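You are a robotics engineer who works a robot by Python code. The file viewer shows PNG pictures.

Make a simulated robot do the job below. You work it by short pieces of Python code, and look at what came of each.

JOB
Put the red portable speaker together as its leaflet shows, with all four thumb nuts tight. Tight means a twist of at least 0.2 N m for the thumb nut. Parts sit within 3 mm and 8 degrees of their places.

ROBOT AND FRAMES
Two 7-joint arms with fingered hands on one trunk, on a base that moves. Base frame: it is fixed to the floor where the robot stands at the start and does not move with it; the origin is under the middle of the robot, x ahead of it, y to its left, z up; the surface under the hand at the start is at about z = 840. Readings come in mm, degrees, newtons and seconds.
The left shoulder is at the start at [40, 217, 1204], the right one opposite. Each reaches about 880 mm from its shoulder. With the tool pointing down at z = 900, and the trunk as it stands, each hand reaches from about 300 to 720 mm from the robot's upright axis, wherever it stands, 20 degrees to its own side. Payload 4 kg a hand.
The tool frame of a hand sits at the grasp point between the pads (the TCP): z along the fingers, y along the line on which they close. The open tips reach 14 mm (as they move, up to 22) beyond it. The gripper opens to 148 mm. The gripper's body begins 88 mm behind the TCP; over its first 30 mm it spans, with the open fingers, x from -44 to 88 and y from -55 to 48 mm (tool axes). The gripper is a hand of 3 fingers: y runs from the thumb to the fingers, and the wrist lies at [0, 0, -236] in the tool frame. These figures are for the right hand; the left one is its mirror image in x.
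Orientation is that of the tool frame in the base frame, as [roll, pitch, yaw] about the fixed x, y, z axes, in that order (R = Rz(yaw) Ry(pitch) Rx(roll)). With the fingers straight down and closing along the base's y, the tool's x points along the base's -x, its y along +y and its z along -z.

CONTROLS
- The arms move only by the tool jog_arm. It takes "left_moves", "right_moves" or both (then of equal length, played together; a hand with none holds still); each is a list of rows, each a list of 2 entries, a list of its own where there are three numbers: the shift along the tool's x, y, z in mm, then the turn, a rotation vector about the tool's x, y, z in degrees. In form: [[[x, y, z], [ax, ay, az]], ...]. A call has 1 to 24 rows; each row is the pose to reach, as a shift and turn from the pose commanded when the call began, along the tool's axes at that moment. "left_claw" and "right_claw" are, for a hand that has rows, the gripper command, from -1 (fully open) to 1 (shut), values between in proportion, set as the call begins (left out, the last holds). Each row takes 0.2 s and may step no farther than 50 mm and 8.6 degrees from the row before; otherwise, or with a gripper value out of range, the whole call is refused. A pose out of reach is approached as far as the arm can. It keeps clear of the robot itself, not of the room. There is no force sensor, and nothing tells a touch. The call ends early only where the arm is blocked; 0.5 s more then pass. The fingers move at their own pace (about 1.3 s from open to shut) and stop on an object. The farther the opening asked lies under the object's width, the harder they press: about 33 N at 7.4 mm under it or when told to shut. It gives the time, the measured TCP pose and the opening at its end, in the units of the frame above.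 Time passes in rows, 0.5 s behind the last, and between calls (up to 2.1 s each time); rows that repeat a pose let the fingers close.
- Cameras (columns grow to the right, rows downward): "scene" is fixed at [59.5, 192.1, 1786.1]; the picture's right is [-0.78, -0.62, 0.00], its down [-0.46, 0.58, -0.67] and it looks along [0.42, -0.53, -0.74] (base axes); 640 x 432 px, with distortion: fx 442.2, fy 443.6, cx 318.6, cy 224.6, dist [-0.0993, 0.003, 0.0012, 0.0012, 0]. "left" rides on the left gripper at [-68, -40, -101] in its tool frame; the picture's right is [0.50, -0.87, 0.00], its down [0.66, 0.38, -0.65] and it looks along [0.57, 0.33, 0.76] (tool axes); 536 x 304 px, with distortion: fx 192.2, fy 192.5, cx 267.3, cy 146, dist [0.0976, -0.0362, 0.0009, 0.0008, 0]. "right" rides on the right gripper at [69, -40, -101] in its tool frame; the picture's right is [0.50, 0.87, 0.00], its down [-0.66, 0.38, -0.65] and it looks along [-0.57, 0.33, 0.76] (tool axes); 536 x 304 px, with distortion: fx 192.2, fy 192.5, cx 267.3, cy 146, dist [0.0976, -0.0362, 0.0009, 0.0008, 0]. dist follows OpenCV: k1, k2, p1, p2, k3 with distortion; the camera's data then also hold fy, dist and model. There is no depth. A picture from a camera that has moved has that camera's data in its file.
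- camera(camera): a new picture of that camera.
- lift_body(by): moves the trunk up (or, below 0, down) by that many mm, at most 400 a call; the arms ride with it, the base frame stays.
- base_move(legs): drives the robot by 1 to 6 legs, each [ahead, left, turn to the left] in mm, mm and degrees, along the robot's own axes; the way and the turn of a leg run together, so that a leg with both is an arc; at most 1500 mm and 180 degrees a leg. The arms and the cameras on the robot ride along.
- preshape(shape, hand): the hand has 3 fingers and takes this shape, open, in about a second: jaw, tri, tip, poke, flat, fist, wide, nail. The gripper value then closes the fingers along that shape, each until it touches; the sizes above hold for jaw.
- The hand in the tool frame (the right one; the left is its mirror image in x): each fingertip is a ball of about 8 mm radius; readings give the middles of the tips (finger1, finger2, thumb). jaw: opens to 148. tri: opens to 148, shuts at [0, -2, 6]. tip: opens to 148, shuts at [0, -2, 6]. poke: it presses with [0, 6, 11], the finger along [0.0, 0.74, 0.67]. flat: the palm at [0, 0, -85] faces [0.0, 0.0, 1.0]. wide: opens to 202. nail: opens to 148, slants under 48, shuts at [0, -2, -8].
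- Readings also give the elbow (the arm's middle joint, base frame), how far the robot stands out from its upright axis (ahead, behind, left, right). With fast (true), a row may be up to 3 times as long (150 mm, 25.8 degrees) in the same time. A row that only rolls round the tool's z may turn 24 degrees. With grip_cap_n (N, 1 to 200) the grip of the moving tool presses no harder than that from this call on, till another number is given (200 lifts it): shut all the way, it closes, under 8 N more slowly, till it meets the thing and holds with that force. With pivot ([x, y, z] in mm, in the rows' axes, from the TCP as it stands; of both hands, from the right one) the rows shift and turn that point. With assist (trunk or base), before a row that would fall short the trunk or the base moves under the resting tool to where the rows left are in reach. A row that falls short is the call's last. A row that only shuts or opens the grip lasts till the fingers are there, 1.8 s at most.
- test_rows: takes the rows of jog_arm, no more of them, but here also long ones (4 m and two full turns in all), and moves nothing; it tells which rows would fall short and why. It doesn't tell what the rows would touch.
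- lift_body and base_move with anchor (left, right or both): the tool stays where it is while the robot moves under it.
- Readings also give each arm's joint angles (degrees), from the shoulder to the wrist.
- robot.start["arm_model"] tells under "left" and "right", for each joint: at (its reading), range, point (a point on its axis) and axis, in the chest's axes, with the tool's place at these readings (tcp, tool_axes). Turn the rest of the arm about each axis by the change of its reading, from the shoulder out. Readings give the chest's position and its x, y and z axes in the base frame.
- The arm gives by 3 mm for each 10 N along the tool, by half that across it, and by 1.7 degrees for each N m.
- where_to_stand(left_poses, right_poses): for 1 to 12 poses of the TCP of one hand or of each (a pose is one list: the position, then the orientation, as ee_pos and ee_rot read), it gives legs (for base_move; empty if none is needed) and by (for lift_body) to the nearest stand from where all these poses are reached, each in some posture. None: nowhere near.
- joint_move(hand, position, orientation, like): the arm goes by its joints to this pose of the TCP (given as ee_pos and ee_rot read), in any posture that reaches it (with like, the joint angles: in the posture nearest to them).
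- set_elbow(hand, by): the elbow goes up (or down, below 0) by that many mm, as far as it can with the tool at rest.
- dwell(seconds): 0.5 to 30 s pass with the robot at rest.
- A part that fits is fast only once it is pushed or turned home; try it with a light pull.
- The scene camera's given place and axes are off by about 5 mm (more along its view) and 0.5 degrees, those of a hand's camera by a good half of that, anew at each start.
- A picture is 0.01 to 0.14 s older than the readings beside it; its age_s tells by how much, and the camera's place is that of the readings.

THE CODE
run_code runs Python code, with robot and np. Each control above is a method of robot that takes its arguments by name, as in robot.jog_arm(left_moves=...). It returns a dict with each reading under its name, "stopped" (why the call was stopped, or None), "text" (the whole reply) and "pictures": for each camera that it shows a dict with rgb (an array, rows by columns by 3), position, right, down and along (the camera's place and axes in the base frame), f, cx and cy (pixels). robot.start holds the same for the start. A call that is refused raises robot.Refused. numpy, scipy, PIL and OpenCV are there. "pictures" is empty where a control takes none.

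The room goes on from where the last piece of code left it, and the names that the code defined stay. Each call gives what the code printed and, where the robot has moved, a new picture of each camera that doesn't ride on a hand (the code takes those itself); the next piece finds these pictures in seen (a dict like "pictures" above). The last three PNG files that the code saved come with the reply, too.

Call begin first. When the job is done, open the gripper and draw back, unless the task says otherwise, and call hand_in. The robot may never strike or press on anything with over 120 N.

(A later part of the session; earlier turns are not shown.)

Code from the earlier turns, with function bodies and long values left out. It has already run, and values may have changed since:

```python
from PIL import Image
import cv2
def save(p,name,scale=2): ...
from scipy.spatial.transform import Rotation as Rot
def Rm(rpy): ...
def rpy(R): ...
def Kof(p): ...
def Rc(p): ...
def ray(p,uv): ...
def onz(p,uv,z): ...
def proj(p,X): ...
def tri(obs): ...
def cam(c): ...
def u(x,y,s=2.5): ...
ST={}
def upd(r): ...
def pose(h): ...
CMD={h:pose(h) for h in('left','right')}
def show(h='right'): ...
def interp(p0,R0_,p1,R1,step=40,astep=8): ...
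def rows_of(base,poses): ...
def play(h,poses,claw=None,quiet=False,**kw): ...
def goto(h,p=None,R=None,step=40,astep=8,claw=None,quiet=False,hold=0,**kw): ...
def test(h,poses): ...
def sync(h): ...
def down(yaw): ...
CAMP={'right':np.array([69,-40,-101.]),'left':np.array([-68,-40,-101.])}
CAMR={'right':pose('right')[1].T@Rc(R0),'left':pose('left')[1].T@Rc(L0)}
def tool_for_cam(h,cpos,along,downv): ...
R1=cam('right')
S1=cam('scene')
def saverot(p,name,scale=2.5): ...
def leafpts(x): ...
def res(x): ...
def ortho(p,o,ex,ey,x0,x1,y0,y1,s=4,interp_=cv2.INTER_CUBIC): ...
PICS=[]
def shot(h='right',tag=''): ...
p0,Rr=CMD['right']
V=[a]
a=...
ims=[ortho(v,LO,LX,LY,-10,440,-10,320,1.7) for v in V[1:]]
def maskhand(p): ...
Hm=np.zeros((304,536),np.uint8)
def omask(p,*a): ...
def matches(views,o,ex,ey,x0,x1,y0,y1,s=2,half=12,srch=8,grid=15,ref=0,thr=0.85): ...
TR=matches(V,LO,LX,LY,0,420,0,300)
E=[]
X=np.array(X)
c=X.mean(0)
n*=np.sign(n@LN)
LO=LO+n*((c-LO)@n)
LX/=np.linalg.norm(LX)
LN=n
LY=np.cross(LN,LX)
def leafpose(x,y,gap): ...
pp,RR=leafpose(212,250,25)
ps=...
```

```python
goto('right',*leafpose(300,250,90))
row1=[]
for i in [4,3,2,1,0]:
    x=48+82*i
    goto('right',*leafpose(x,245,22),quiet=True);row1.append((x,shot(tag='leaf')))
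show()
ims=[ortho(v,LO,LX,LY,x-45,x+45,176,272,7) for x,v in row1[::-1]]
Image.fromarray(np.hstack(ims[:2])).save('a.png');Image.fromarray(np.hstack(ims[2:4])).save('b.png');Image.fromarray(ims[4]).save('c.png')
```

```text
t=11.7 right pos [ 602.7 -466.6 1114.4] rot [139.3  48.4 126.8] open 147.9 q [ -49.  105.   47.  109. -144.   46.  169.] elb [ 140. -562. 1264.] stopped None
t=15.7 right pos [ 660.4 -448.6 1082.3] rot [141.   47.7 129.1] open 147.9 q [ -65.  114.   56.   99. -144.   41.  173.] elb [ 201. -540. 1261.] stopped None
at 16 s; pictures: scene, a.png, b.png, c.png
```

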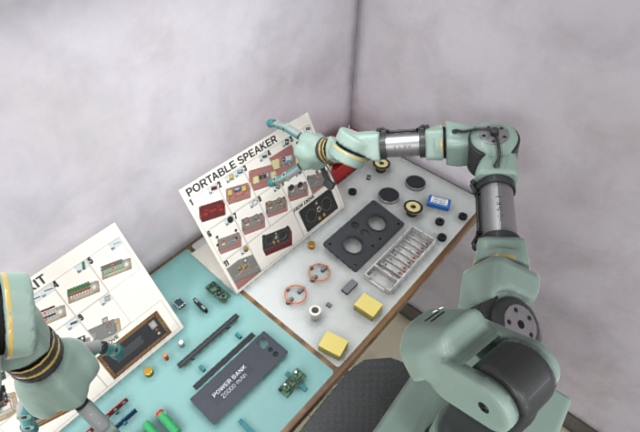

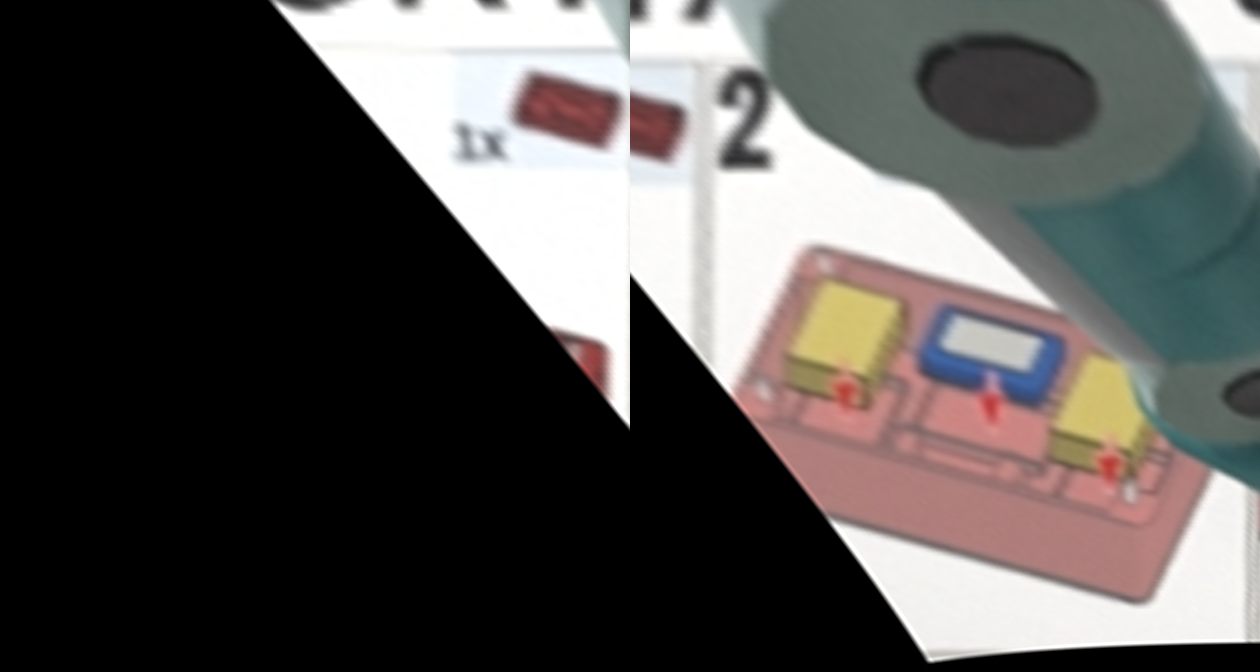

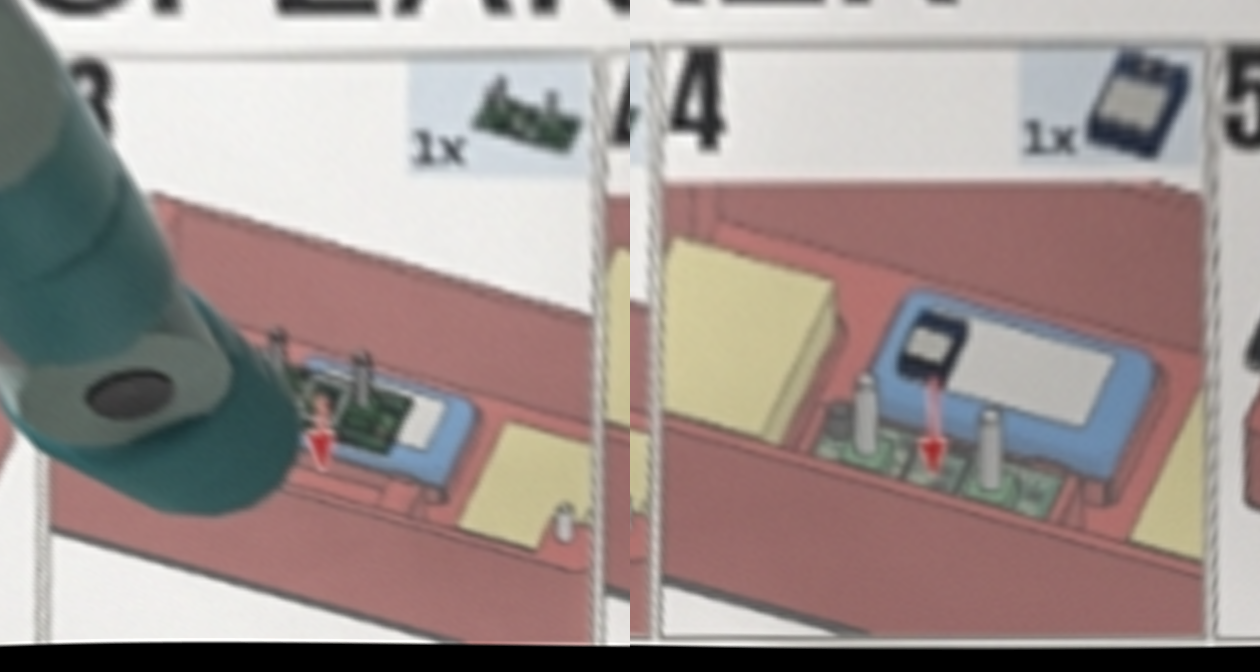

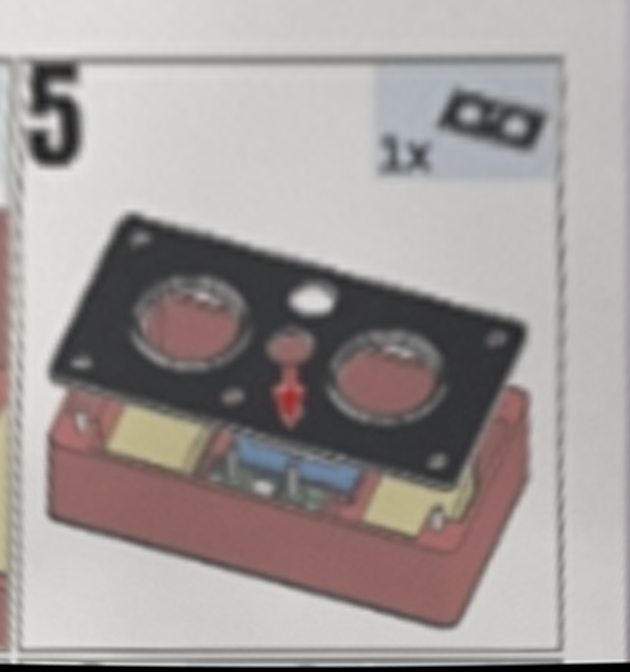

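```python
def perr(h):
    p,R=pose(h);return p-CMD[h][0],np.degrees(Rot.from_matrix(R@CMD[h][1].T).as_rotvec())
def play(h,poses,claw=None,quiet=False,tol=8,**kw):
    i=0
    while i<len(poses):
        ch=poses[i:i+24]
        while len(ch)>1 and max(np.degrees(np.linalg.norm(Rot.from_matrix(CMD[h][1].T@c_[1]).as_rotvec())) for c_ in ch)>165: ch=ch[:-1]
        a={h+'_moves':rows_of(CMD[h],ch)}
        if claw is not None: a[h+'_claw']=float(claw)
        r=upd(robot.jog_arm(**a,**kw));ST['jogtext']=r['text']
        i+=len(ch);CMD[h]=ch[-1]
        e,er=perr(h)
        first=r['text'].split('clock')[0]
        if r['stopped'] or np.linalg.norm(e)>tol or np.linalg.norm(er)>3 or 'short' in first:
            print('!! STOP/SHORT',r['stopped'],'err',e,er,'|',first[:500]); sync(h); show(h)
            raise RuntimeError('move fell short')
    if not quiet: show(h)
    return True
sync('right')
goto('right',CMD['right'][0]+LN*70)
print(ST['jogtext'])
```

```text
t=16.7 right pos [ 597.5 -446.5 1116. ] rot [141.   47.7 129. ] open 147.9 q [ -55.  105.   55.  112. -144.   52.  166.] elb [ 147. -560. 1258.] stopped None
clock: 16.7
left_ee_pos: [418.7, 220.6, 1200.9]
left_ee_rot: [-179.8, -0.1, -150.0]
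left_opening: 147.9
left_shape: jaw
left_fingertips: [[-70.6, 41.3, 6.3], [71.0, 41.1, 6.4], [-0.1, -81.6, 6.3]]
left_joint angles: [125.7, 44.6, -95.4, 106.1, -104.8, 126.6, -41.6]
left_elbow: [270.5, 455.1, 1366.5]
right_ee_pos: [597.5, -446.5, 1116.0]
right_ee_rot: [141.0, 47.7, 129.0]
right_opening: 147.9
right_shape: jaw
right_fingertips: [[70.5, 40.5, 6.5], [-70.5, 41.5, 6.2], [-0.3, -82.1, 5.7]]
right_joint angles: [-55.2, 105.1, 54.8, 111.9, -144.2, 51.5, 166.4]
right_elbow: [147.0, -560.5, 1258.5]
right joints allow a turn about the tool's z of: [10.0, -360.0]
trunk travel left (down, up): [-375.0, 131.0]
robot x, y, heading: [-3.3, -4.4, 0.1]
stands out: [658.0, 276.0, 519.0, 637.0]
chest position: [3.6, -2.2, 1204.7]
chest axes: [[1.0, 0.0002, -0.0036], [-0.0002, 1.0, 0.0008], [0.0036, -0.0008, 1.0]]
at 17 s; pictures: scene
```

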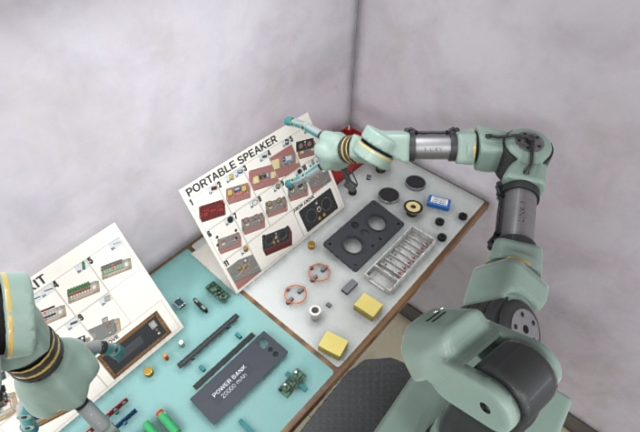

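```python
def leafpose2(x,y,gap,roll=-60,off=18):
    p,R=leafpose(x,y,gap);R=R@Rot.from_euler('z',roll,degrees=True).as_matrix()
    return p-R@np.array([0.866,-0.5,0])*off,R
goto('right',*leafpose2(294,224,80))
row=[]
for x,y in [(212,224),(130,224),(48,224),(48,135),(130,135),(212,135),(294,135),(376,135)]:
    goto('right',*leafpose2(x,y,22),quiet=True);row.append((x,y,shot(tag='leaf')))
show()
ims=[ortho(v,LO,LX,LY,x-44,x+44,y-47,y+47,6) for x,y,v in row]
Image.fromarray(np.hstack(ims[:3][::-1])).save('a.png');Image.fromarray(np.hstack(ims[3:6])).save('b.png');Image.fromarray(np.hstack(ims[6:])).save('c.png')
```

```text
t=18.8 right pos [ 603.3 -447.5 1092.8] rot [-139.    48.9 -135.1] open 147.9 q [ -49.  108.   40.  112. -154.   45.  122.] elb [ 152. -558. 1273.] stopped None
!! STOP/SHORT None err [ -1.  -29.9   2.2] [0.3 0.6 0. ] | 
t=21.1 right pos [ 665.7 -316.2 1068.5] rot [-140.2   48.5 -136. ] open 147.9 q [ -66.  129.   53.  109. -165.   59.  138.] elb [ 272. -488. 1289.] stopped None
Traceback (most recent call last):
  File "code12", line 8, in <module>
    goto('right',*leafpose2(x,y,22),quiet=True);row.append((x,y,shot(tag='leaf')))
    ~~~~^^^^^^^^^^^^^^^^^^^^^^^^^^^^^^^^^^^^^^^
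  File "code3", line 45, in goto
    return play(h,ps+[ps[-1]]*hold,claw,quiet,**kw)
  File "code11", line 17, in play
    raise RuntimeError('move fell short')
RuntimeError: move fell short
at 21 s; pictures: scene
```

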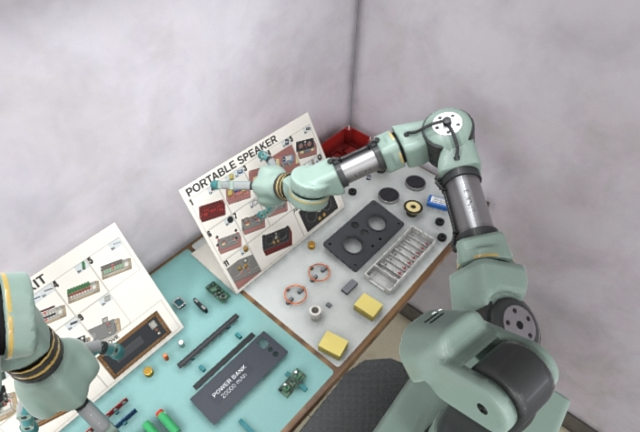

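```python
print(ST['jogtext'][-700:])
AM=robot.start['arm_model']
def chest(st=None):
    st=st or ST
    return np.array(st['chest position'],float),np.array(st['chest axes'],float).T
def fk_chest(h,q):
    m=AM[h];R=np.eye(3);t=np.zeros(3);pts=[];axs=[]
    for a0,pt,ax,qi in zip(m['at'],m['point'],m['axis'],q):
        ax=np.array(ax)/np.linalg.norm(ax);pt=np.array(pt)
        pts.append(R@pt+t);axs.append(R@ax)
        Ri=Rot.from_rotvec(ax*np.radians(qi-a0)).as_matrix()
        t=R@(pt-Ri@pt)+t;R=R@Ri
    return R@np.array(m['tcp'])+t,R@np.array(m['tool_axes']).T,np.array(pts),np.array(axs)
def fk(h,q,ch=None):
    c,C=ch or chest();p,R,pts,axs=fk_chest(h,q);return c+C@p,C@R,c+pts@C.T,axs@C.T
p,R,pts,axs=fk('right',ST['right_joint angles']);print(p,rpy(R),pose('right')[0],ST['right_ee_rot']);print(pts)
def ik(h,p,R,q0,ch=None,w=0.02,it=60):
    q=np.array(q0,float);rg=np.array(AM[h]['range'])
    for k in range(it):
        pp,RR,pts,axs=fk(h,q,ch)
        e=np.r_[p-pp,200*Rot.from_matrix(R@RR.T).as_rotvec()]
        if np.linalg.norm(e)<0.2: break
        J=np.vstack([np.cross(axs,pp-pts).T,200*axs.T])
        free=np.ones(7,bool)
        for _ in range(3):
            Jf=J*free;dq=np.degrees(Jf.T@np.linalg.solve(Jf@Jf.T+100*np.eye(6),e))
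            hit=((q+dq<rg[:,0]+2)|(q+dq>rg[:,1]-2))&free
            if not hit.any():break
            free&=~hit
        dq*=min(1,20/max(1e-9,np.abs(dq).max()));q=np.clip(q+dq,rg[:,0]+2,rg[:,1]-2)
    return q,np.linalg.norm(e)
def margin(h,q):
    rg=np.array(AM[h]['range']);return np.minimum(q-rg[:,0],rg[:,1]-q).min()
def iks(h,p,R,n=40,ch=None,seed=0):
    rg=np.array(AM[h]['range']);rs=np.random.RandomState(seed);out=[]
    for k in range(n):
        q,e=ik(h,np.array(p,float),R,rs.uniform(rg[:,0]+10,rg[:,1]-10),ch)
        if e<1: out.append(q)
    return sorted(out,key=lambda q:-margin(h,q))
for q in iks('right',[450,-450,900],down(180)): print(q.round(0),margin('right',q).round(0),fk('right',q)[2][3].round(0))
```

```text
48.5, -136.0]
right_opening: 147.9
right_shape: jaw
right_fingertips: [[70.5, 40.5, 6.5], [-70.5, 41.5, 6.2], [-0.3, -82.1, 5.7]]
right_joint angles: [-65.8, 128.9, 52.9, 109.4, -164.6, 59.1, 138.3]
right_elbow: [271.9, -487.5, 1289.3]
right hand out of reach, approached as far as the arm can: row 3 (row 3: joint 1, 5 at its end (1 is at the shoulder); short by 29.0 mm and 1.0 degrees)
right joints allow a turn about the tool's z of: [30.0, -310.0]
trunk travel left (down, up): [-375.0, 131.0]
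robot x, y, heading: [-3.2, -4.4, 0.1]
stands out: [709.0, 276.0, 519.0, 566.0]
chest position: [5.1, -0.9, 1201.4]
chest axes: [[1.0, -0.0001, -0.0041], [0.0001, 1.0, 0.0007], [0.0041, -0.0007, 1.0]]
[ 661.9 -313.2 1071.5] [-139.7   48.6 -135.6] [ 665.7 -316.2 1068.5] [-140.2, 48.5, -136.0]
[[  40.7 -145.  1202.4]
 [  40.7 -215.1 1202.5]
 [ 103.5 -300.4 1230.7]
 [ 274.4 -484.2 1287.7]
 [ 350.1 -436.4 1259.6]
 [ 458.9 -298.3 1190.5]
 [ 506.3 -301.8 1162.8]]
[  91.   70. -104.   97.  116.  -92.  -35.] 43.0 [ 196. -547. 1199.]
[ 102.   -5.  120.   97.  -80.  -72. -156.] 16.0 [ 401. -208. 1266.]
[100.  -7. 116.  97.  61.  77. -18.] 16.0 [ 404. -199. 1250.]
[  48.   64.  -43.   97. -149.  123.   71.] 15.0 [ 186. -535. 1100.]
[  76.  -11.   83.   97.  -36. -118. -135.] 12.0 [ 394. -177. 1115.]
[  35.   53.  -17.   97.  124. -152.   -9.] 12.0 [ 195. -502. 1034.]
[114.   4. 137.  97.  49.  50.  -1.] 10.0 [ 381. -261. 1330.]
[117.   7. 142.  97.  43.  44.   6.] 5.0 [ 372. -280. 1344.]
at 21 s; pictures: none, as the robot has not moved
```

```python
def play(h,poses,claw=None,quiet=False,tol=8,**kw):
    i=0
    while i<len(poses):
        ch=poses[i:i+24]
        while len(ch)>1 and max(np.degrees(np.linalg.norm(Rot.from_matrix(CMD[h][1].T@c_[1]).as_rotvec())) for c_ in ch)>165: ch=ch[:-1]
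        a={h+'_moves':rows_of(CMD[h],ch)}
        if claw is not None: a[h+'_claw']=float(claw)
        r=upd(robot.jog_arm(**a,**kw));ST['jogtext']=r['text']
        i+=len(ch);CMD[h]=ch[-1]
        e,er=perr(h)
        odd=[l for l in r['text'].split('\n') if not l.startswith(('clock','left_','right_','trunk travel','robot x','stands out','chest','at ','right joints allow','left joints allow'))]
        if odd: print('   >>',odd)
        if r['stopped'] or np.linalg.norm(e)>tol or np.linalg.norm(er)>4 or 'out of reach' in r['text']:
            print('!! STOP/SHORT',r['stopped'],'err',e,er); sync(h); show(h)
            raise RuntimeError('move fell short')
    if not quiet: show(h)
    return True
row.append((130,224,shot(tag='leaf')))
for x,y in [(212,135),(294,135),(376,135),(350,80)]:
    goto('right',*leafpose2(x,y,22),quiet=True);row.append((x,y,shot(tag='leaf')))
show()
ims=[ortho(v,LO,LX,LY,x-44,x+44,y-47,y+47,6) for x,y,v in row]
Image.fromarray(np.hstack(ims[:2][::-1])).save('a.png');Image.fromarray(np.hstack(ims[2:5])).save('b.png');Image.fromarray(ortho(row[-1][2],LO,LX,LY,250,420,0,95,7)).save('c.png')
```

```text
>> ['right hand out of reach, approached as far as the arm can: row 1 (row 1: joint 1, 5 at its end (1 is at the shoulder); short by 26.0 mm and 1.0 degrees)']
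!! STOP/SHORT None err [45.9 42.8 71.5] [0.5 1.2 0. ]
t=21.7 right pos [ 662.2 -321.8 1060.5] rot [-141.    48.2 -136.6] open 147.9 q [ -66.  128.   52.  110. -164.   58.  138.] elb [ 269. -490. 1284.] stopped None
Traceback (most recent call last):
  File "code14", line 21, in <module>
    goto('right',*leafpose2(x,y,22),quiet=True);row.append((x,y,shot(tag='leaf')))
    ~~~~^^^^^^^^^^^^^^^^^^^^^^^^^^^^^^^^^^^^^^^
  File "code3", line 45, in goto
    return play(h,ps+[ps[-1]]*hold,claw,quiet,**kw)
  File "code14", line 16, in play
    raise RuntimeError('move fell short')
RuntimeError: move fell short
at 22 s; pictures: scene
```

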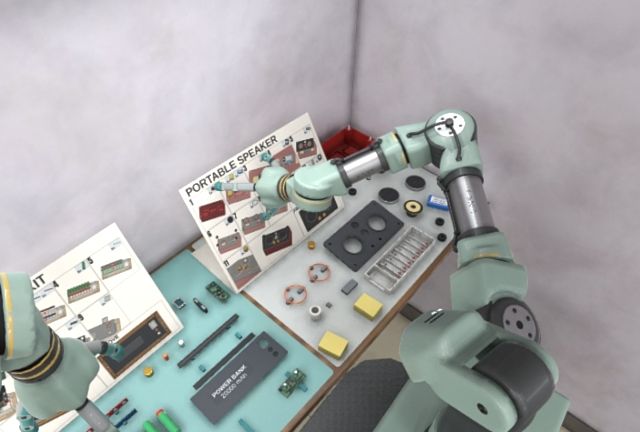

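```python
goto('right',CMD['right'][0]+LN*80+np.array([0,-60,0]))
goto('right',[420,-420,1150],down(180))
for q in iks('right',*CMD['right'],n=80): print(q.round(0),margin('right',q).round(0),fk('right',q)[2][3].round(0))
r=robot.where_to_stand(right_poses=[[700,-750,900,180,0,180]]);print(r['text'])
r=robot.where_to_stand(left_poses=[[700,-750,900,180,0,180]]);print(r['text'])
```

```text
t=22.9 right pos [ 593.1 -377.4 1101.3] rot [-141.    48.2 -136.6] open 147.9 q [ -50.  114.   43.  121. -159.   58.  129.] elb [ 181. -540. 1300.] stopped None
t=25.0 right pos [ 420.8 -420.6 1152.2] rot [ 180.    -0.3 -180. ] open 147.9 q [-24. 125.  29.  99. -92. 104.  81.] elb [ 154. -507. 1395.] stopped None
[ 118.   67.  -93.   99. -131.  143.   68.] 21.0 [ 191. -542. 1282.]
[-23. 126.  25.  99. -88. 100.  82.] 21.0 [ 154. -503. 1404.]
[-18. 135.  12.  99. -74.  88.  80.] 12.0 [ 152. -471. 1445.]
[104. -14.  74.  99.  23. 135. -50.] 9.0 [ 390. -156. 1299.]
[ 104.  -14.   75.   99.  -57. -134. -130.] 9.0 [ 389. -155. 1301.]
[-19. 132.  16.  99. 155. -91. -45.] 9.0 [ 152. -482. 1432.]
[ 123.  -15.  100.   99.  -90. -102. -138.] 8.0 [ 346. -151. 1397.]
[118. -16.  93.  99.  28. 110. -29.] 7.0 [ 361. -147. 1370.]
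[-17. 143.   2.  99. -62.  79.  75.] 4.0 [ 156. -437. 1474.]
[ 152.    4.  144.   99. -146.  -66. -115.] 3.0 [ 232. -258. 1515.]
[-17. 144.  -0.  99. -59.  77.  74.] 3.0 [ 157. -429. 1480.]
[ 95. -11.  62.  99.   7. 161. -75.] 3.0 [ 402. -175. 1253.]
legs: [[75.0, -375.0, 0.0], [0.0, 0.0, 30.0]]
by: -200.0
legs: [[75.0, -450.0, 0.0], [0.0, 0.0, -90.0]]
by: -100.0
at 25 s; pictures: scene
```

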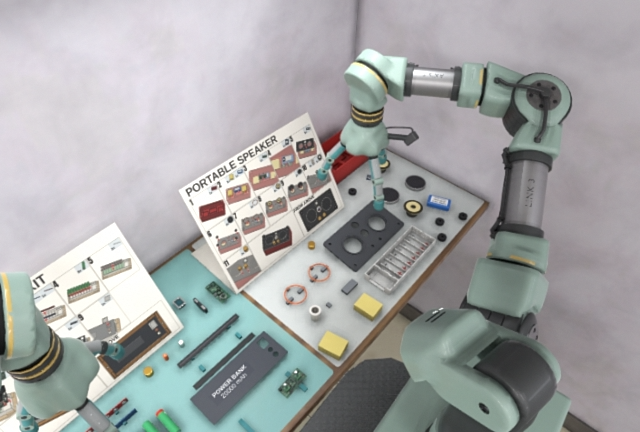

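```python
goto('right',*leafpose2(294,150,80,roll=-30))
for x,y in [(294,135),(376,135),(340,85)]:
    goto('right',*leafpose2(x,y,22,roll=-30),quiet=True);row.append((x,y,shot(tag='leaf')))
show()
goto('right',CMD['right'][0]+LN*80)
ims=[ortho(v,LO,LX,LY,x-44,x+44,y-47,y+47,7) for x,y,v in row]
Image.fromarray(np.hstack(ims[:2][::-1])).save('a.png');Image.fromarray(np.hstack(ims[2:4])).save('b.png');Image.fromarray(ortho(row[-1][2],LO,LX,LY,250,420,0,95,7)).save('c.png')
```

```text
t=27.2 right pos [ 567.9 -450.5 1039.1] rot [-179.9   59.9  176. ] open 147.9 q [ -62.  100.   50.  118. -164.   48.  153.] elb [ 127. -571. 1223.] stopped None
   >> ['right hand out of reach, approached as far as the arm can: row 1 (row 1: joint 1, 5 at its end (1 is at the shoulder); short by 12.0 mm and 1.0 degrees)']
!! STOP/SHORT None err [-29.1   0.5  32.3] [-0.   1.   0.7]
t=28.0 right pos [ 583.8 -452.7 1026.8] rot [179.9  59.1 176.3] open 147.9 q [ -64.  103.   49.  114. -164.   44.  156.] elb [ 143. -568. 1233.] stopped None
Traceback (most recent call last):
  File "code16", line 4, in <module>
    goto('right',*leafpose2(x,y,22,roll=-30),quiet=True);row.append((x,y,shot(tag='leaf')))
    ~~~~^^^^^^^^^^^^^^^^^^^^^^^^^^^^^^^^^^^^^^^^^^^^^^^^
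  File "code3", line 45, in goto
    return play(h,ps+[ps[-1]]*hold,claw,quiet,**kw)
  File "code14", line 16, in play
    raise RuntimeError('move fell short')
RuntimeError: move fell short
at 28 s; pictures: scene
```

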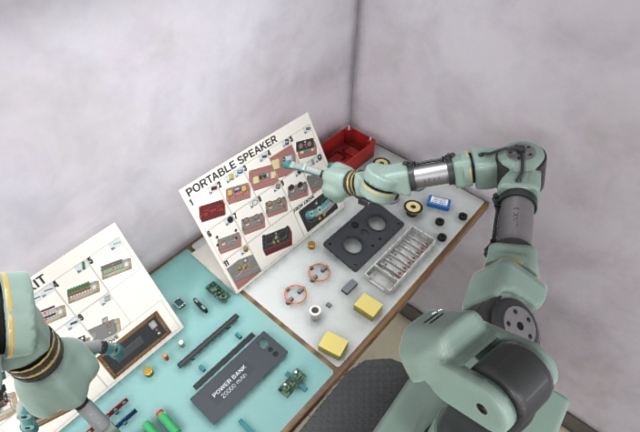

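```python
def leafpose3(x,y,gap,roll=-50,tilt=20,off=18):
    p,R=leafpose(x,y,0);R=R@Rot.from_euler('z',roll,degrees=True).as_matrix()
    R=Rot.from_rotvec(-LX*np.radians(tilt)).as_matrix()@R
    tips=np.array(ST['right_fingertips'])@R.T
    d=-(tips@LN).min()+8
    tgt=LO+x*LX+y*LY
    look=R@np.array([-0.33,0.19,0.92]);look/=np.linalg.norm(look)
    # camera on the line through target
    cp=R@CAMP['right'];hcam=gap+d+cp@LN
    cpos=tgt+look*(hcam/(look@LN))
    return cpos-cp,R
print(leafpose3(294,135,70)[1][:,2]*100)
goto('right',*leafpose3(294,135,70))
for x,y in [(294,135),(376,135),(212,135)]:
    goto('right',*leafpose3(x,y,18),quiet=True);row.append((x,y,shot(tag='leaf')))
show()
goto('right',CMD['right'][0]+LN*80)
ims=[ortho(v,LO,LX,LY,x-44,x+44,y-47,y+47,7) for x,y,v in row]
Image.fromarray(np.hstack(ims[:2][::-1])).save('a.png');Image.fromarray(np.hstack(ims[2:4])).save('b.png');Image.fromarray(ortho(row[-2][2],LO,LX,LY,250,420,0,95,7)).save('c.png')
```

```text
[ 64.2  -4.7 -76.5]
t=29.2 right pos [ 563.8 -463.2 1041.6] rot [-164.    37.5 -159.1] open 147.9 q [ -38.  113.   26.  107. -120.   46.  109.] elb [ 156. -548. 1306.] stopped None
t=33.1 right pos [ 613.2 -368.5 1013.3] rot [-164.1   37.5 -159.1] open 147.9 q [ -54.  128.   35.  106. -132.   46.  133.] elb [ 249. -491. 1323.] stopped None
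t=34.1 right pos [ 545.4 -362.5 1052.5] rot [-164.2   37.5 -159.1] open 147.9 q [ -41.  121.   31.  121. -134.   56.  132.] elb [ 194. -521. 1340.] stopped None
at 34 s; pictures: scene, a.png, b.png, c.png
```

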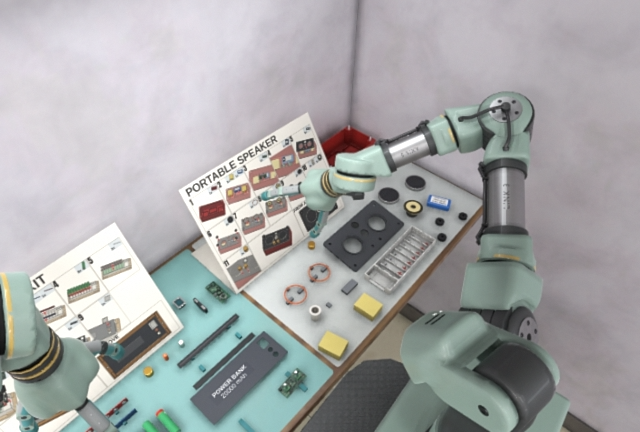

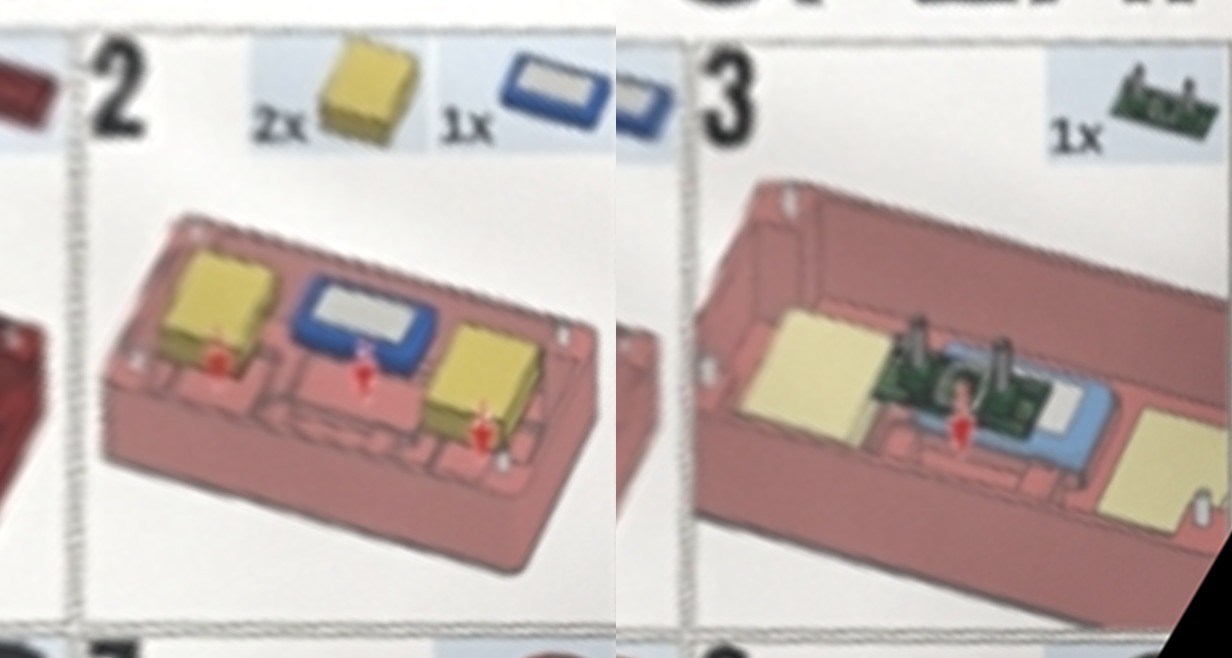

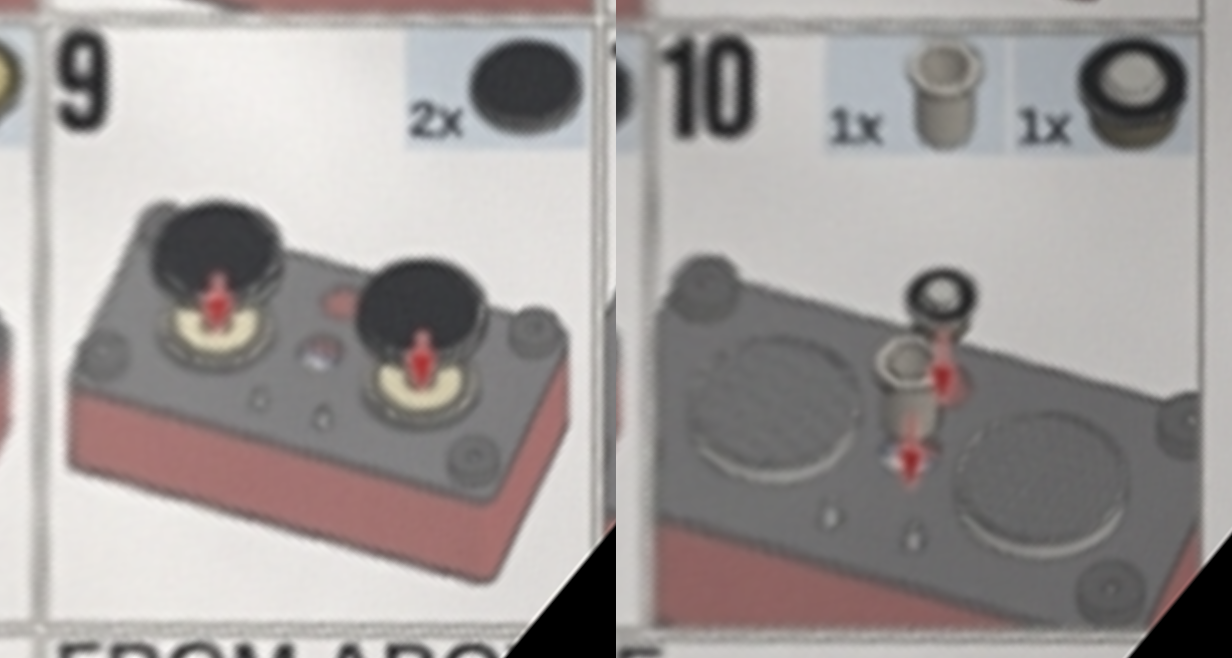

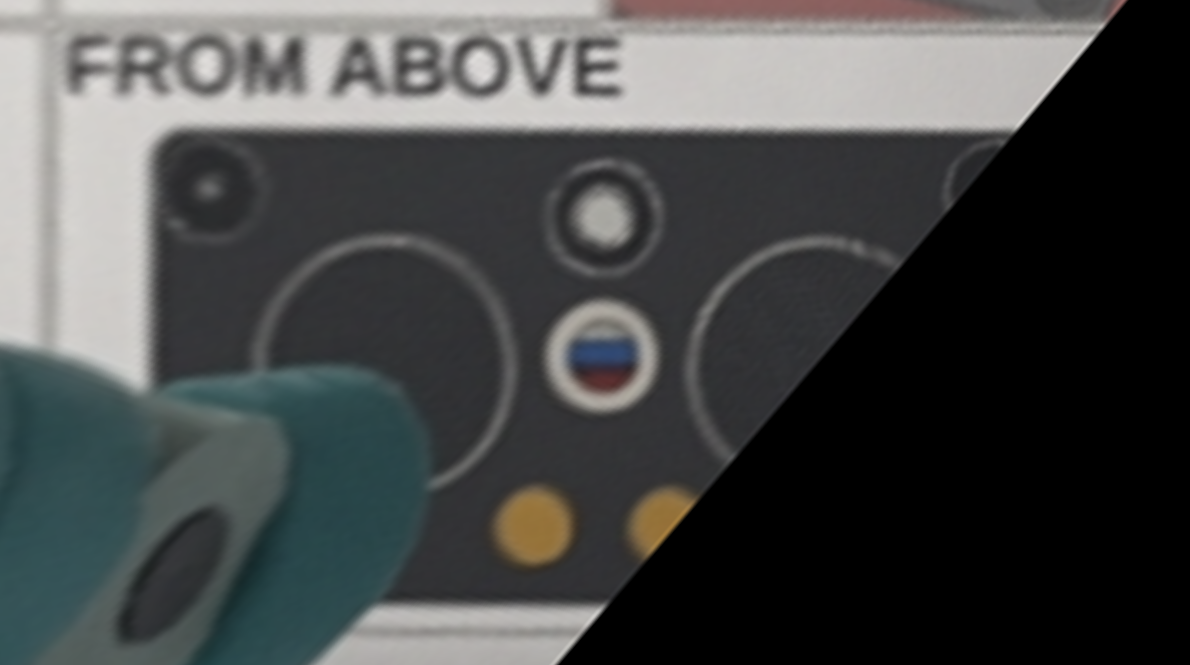

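```python
EX=np.array([0,-1.,0]);EY=np.array([1.,0,0])   # map: right = -y, up = +x
def top(p,z,xr,yr,s=4,grid=None):
    im=ortho(p,[0,0,z],EX,EY,-yr[1],-yr[0],xr[0],xr[1],s)
    if grid:
        im=im.copy()
        for x in np.arange(np.ceil(xr[0]/grid)*grid,xr[1],grid):
            r_=int(round((xr[1]-x)*s));cv2.line(im,(0,r_),(10,r_),(255,0,255),1);cv2.putText(im,f'{x:.0f}',(12,r_+4),0,0.4,(255,0,255),1)
            for y in np.arange(np.ceil(yr[0]/grid)*grid,yr[1],grid):
                c_=int(round((yr[1]-y)*s));cv2.drawMarker(im,(c_,r_),(255,0,255),cv2.MARKER_CROSS,5,1)
        for y in np.arange(np.ceil(yr[0]/grid)*grid,yr[1],grid):
            c_=int(round((yr[1]-y)*s));cv2.putText(im,f'{y:.0f}',(c_-16,12),0,0.4,(255,0,255),1)
    return im
def png(im,name): Image.fromarray(im).save(name)
def tiltpose(h,cpos,yaw,tilt):
    # tool down with yaw, then tilted so that camera looks more downward by tilt deg
    R=down(yaw);ax=CAMR[h][:,0]
    R=R@Rot.from_rotvec(ax*np.radians(tilt)).as_matrix()
    return np.array(cpos,float)-R@CAMP[h],R
p,R=tiltpose('right',[400,-300,1130],180,25);print(p,R@CAMR['right'][:,2]*100)
goto('right',[450,-400,1100],down(180))
goto('right',p,R);a=shot(tag='survey');save(a,'a.png',3)
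png(top(a,840,(250,620),(-560,-100),3,50),'b.png')
```

```text
[ 425.6 -285.1 1004.8] [ 23.4  13.5 -96.3]
t=35.8 right pos [ 449.  -397.8 1101.7] rot [-180.    -0.1  179.8] open 147.9 q [-30. 130.  25. 100. -83.  88.  89.] elb [ 184. -485. 1400.] stopped None
t=37.2 right pos [ 426.1 -281.8 1006.9] rot [-167.1  -21.3  177.2] open 147.9 q [-58. 147.  43.  99. -89. 101. 105.] elb [ 323. -399. 1351.] stopped None
at 37 s; pictures: scene, a.png, b.png
```

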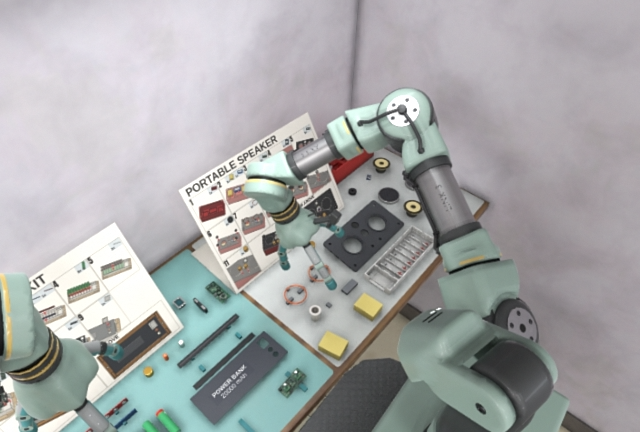

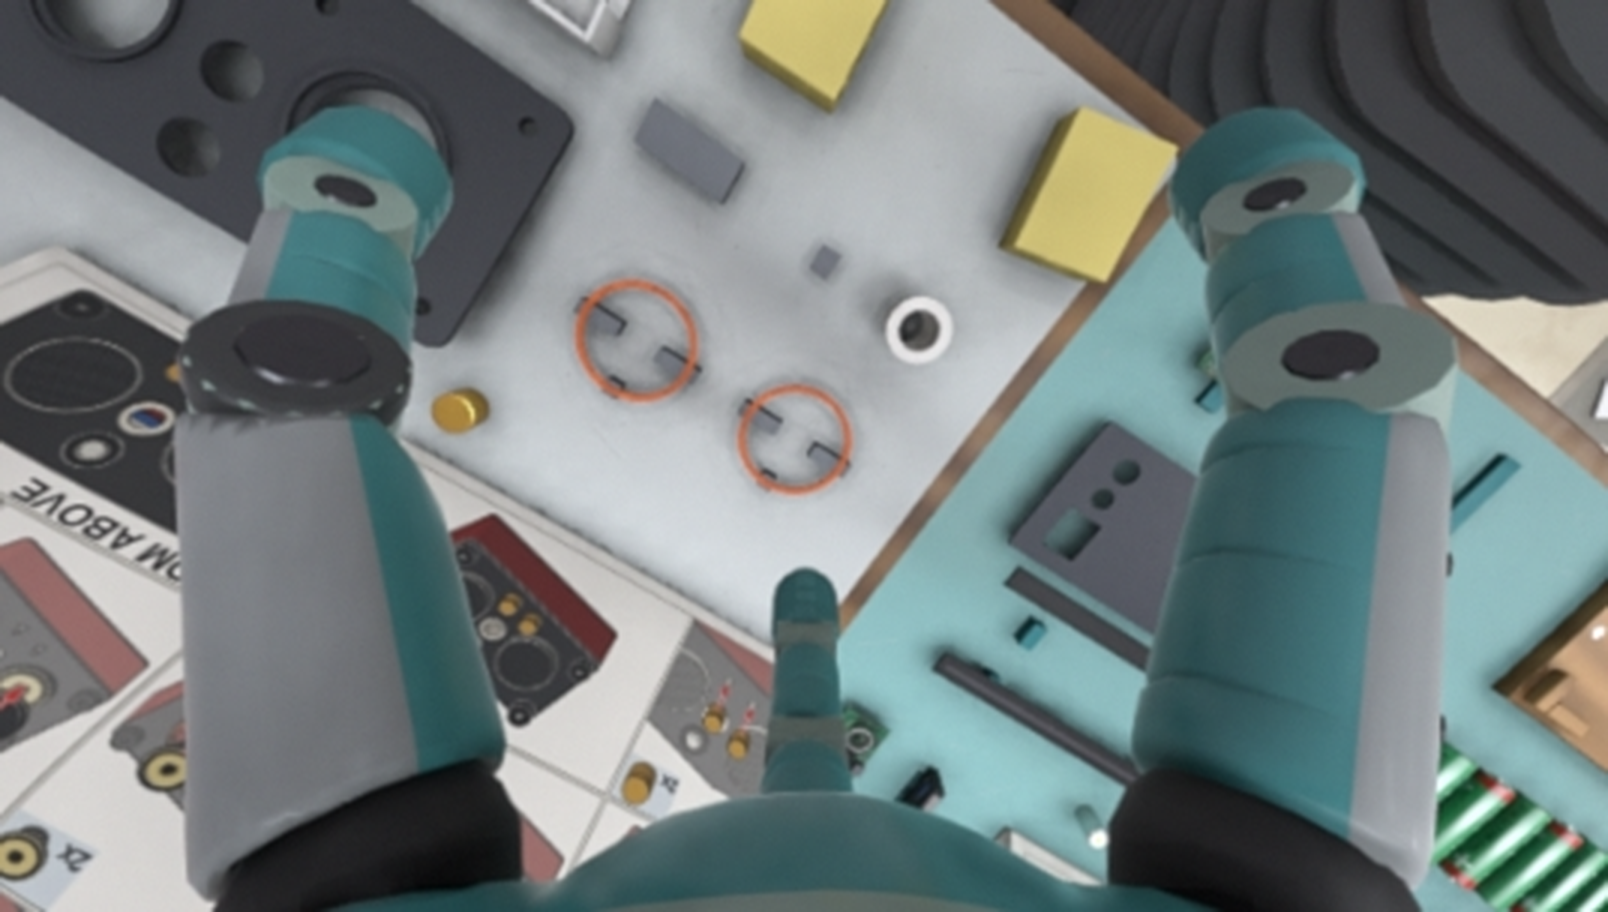

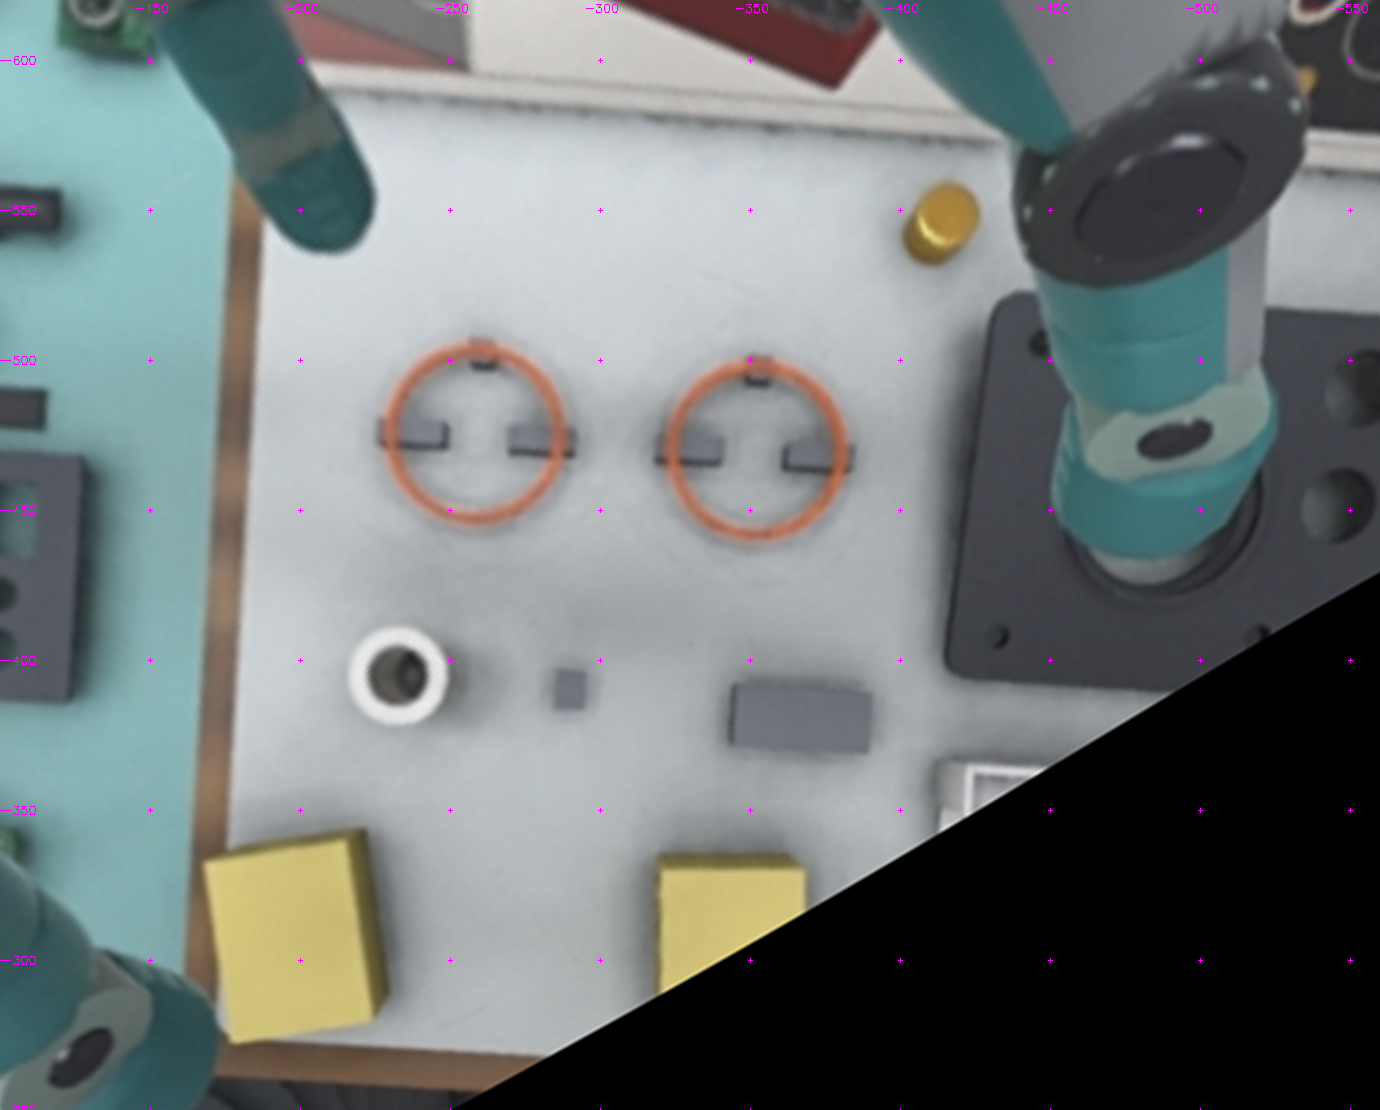

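```python
goto('right',[400,-480,1100],down(180))
for n_,a_ in [('pcb',(545,728)),('a',(448,757)),('b',(500,762)),('knob',(371,930)),('w',(453,858)),('o',(413,891)),('pcb2',(730,958)),('leaf2 BR',(458,820))]: print(n_,onz(S1,u(*a_),840))
p,R=tiltpose('left',[560,-20,1120],-90,15);print(p,R@CAMR['left'][:,2]*100)
test('left',interp(*CMD['left'],p,R))
```

```text
t=39.0 right pos [ 399.1 -480.6 1101.2] rot [179.5   0.  179.9] open 147.9 q [ -23.  112.   27.  101. -103.  107.   76.] elb [ 125. -547. 1337.] stopped None
pcb [ 656.8 -146.   840. ]
a [708.4 -59.4 840. ]
b [662.4 -89.1 840. ]
knob [620.5 107.3 840. ]
w [617.5  11.1 840. ]
o [620.7  57.5 840. ]
pcb2 [350.1 -79.9 840. ]
leaf2 BR [645.  -18.7 840. ]
[ 534.4  -63.  1002. ] [-21.6 -37.8 -90. ]
every row is in reach
left fingertips at the last pose, as now bent (base frame): [[493.0, 8.0, 1008.0], [495.0, -131.0, 976.0], [616.0, -63.0, 1008.0]]
at 39 s; pictures: scene
```

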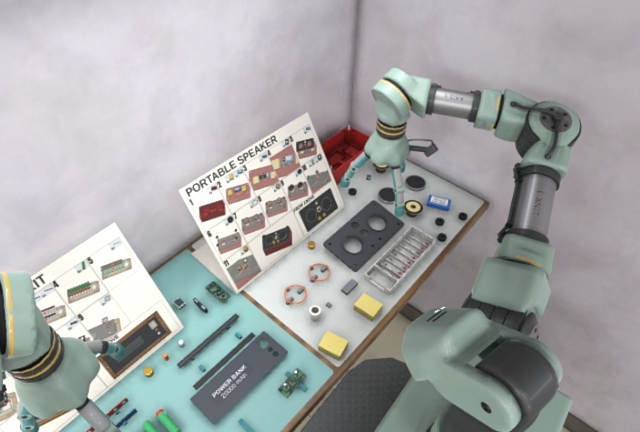

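```python
goto('left',[450,60,1120],down(-70))
p,R=tiltpose('left',[520,-50,1090],10,8);print(p,R@CAMR['left'][:,2]*100)
test('left',interp(*CMD['left'],p,R))
goto('left',p,R);a=shot('left',tag='survey');save(a,'a.png',3)
png(top(a,840,(500,800),(-250,150),3.5,50),'b.png')
```

```text
t=41.6 left pos [ 451.    61.5 1119.8] rot [-179.7   -0.3  -69.9] open 147.9 q [ 106.   22.  -83.  102. -116.  124.   59.] elb [ 375.  328. 1302.] stopped None
[580.  -72.5 979. ] [ 51.  -18.3 -84.1]
every row is in reach
left fingertips at the last pose, as now bent (base frame): [[516.0, -126.0, 980.0], [655.0, -101.0, 963.0], [565.0, 8.0, 980.0]]
t=45.1 left pos [578.2 -74.4 980.1] rot [-176.1    6.9   10.1] open 147.9 q [  91.  -15.  -89.   29. -129.  122.  103.] elb [ 385.   93. 1214.] stopped None
at 45 s; pictures: scene, a.png, b.png
```

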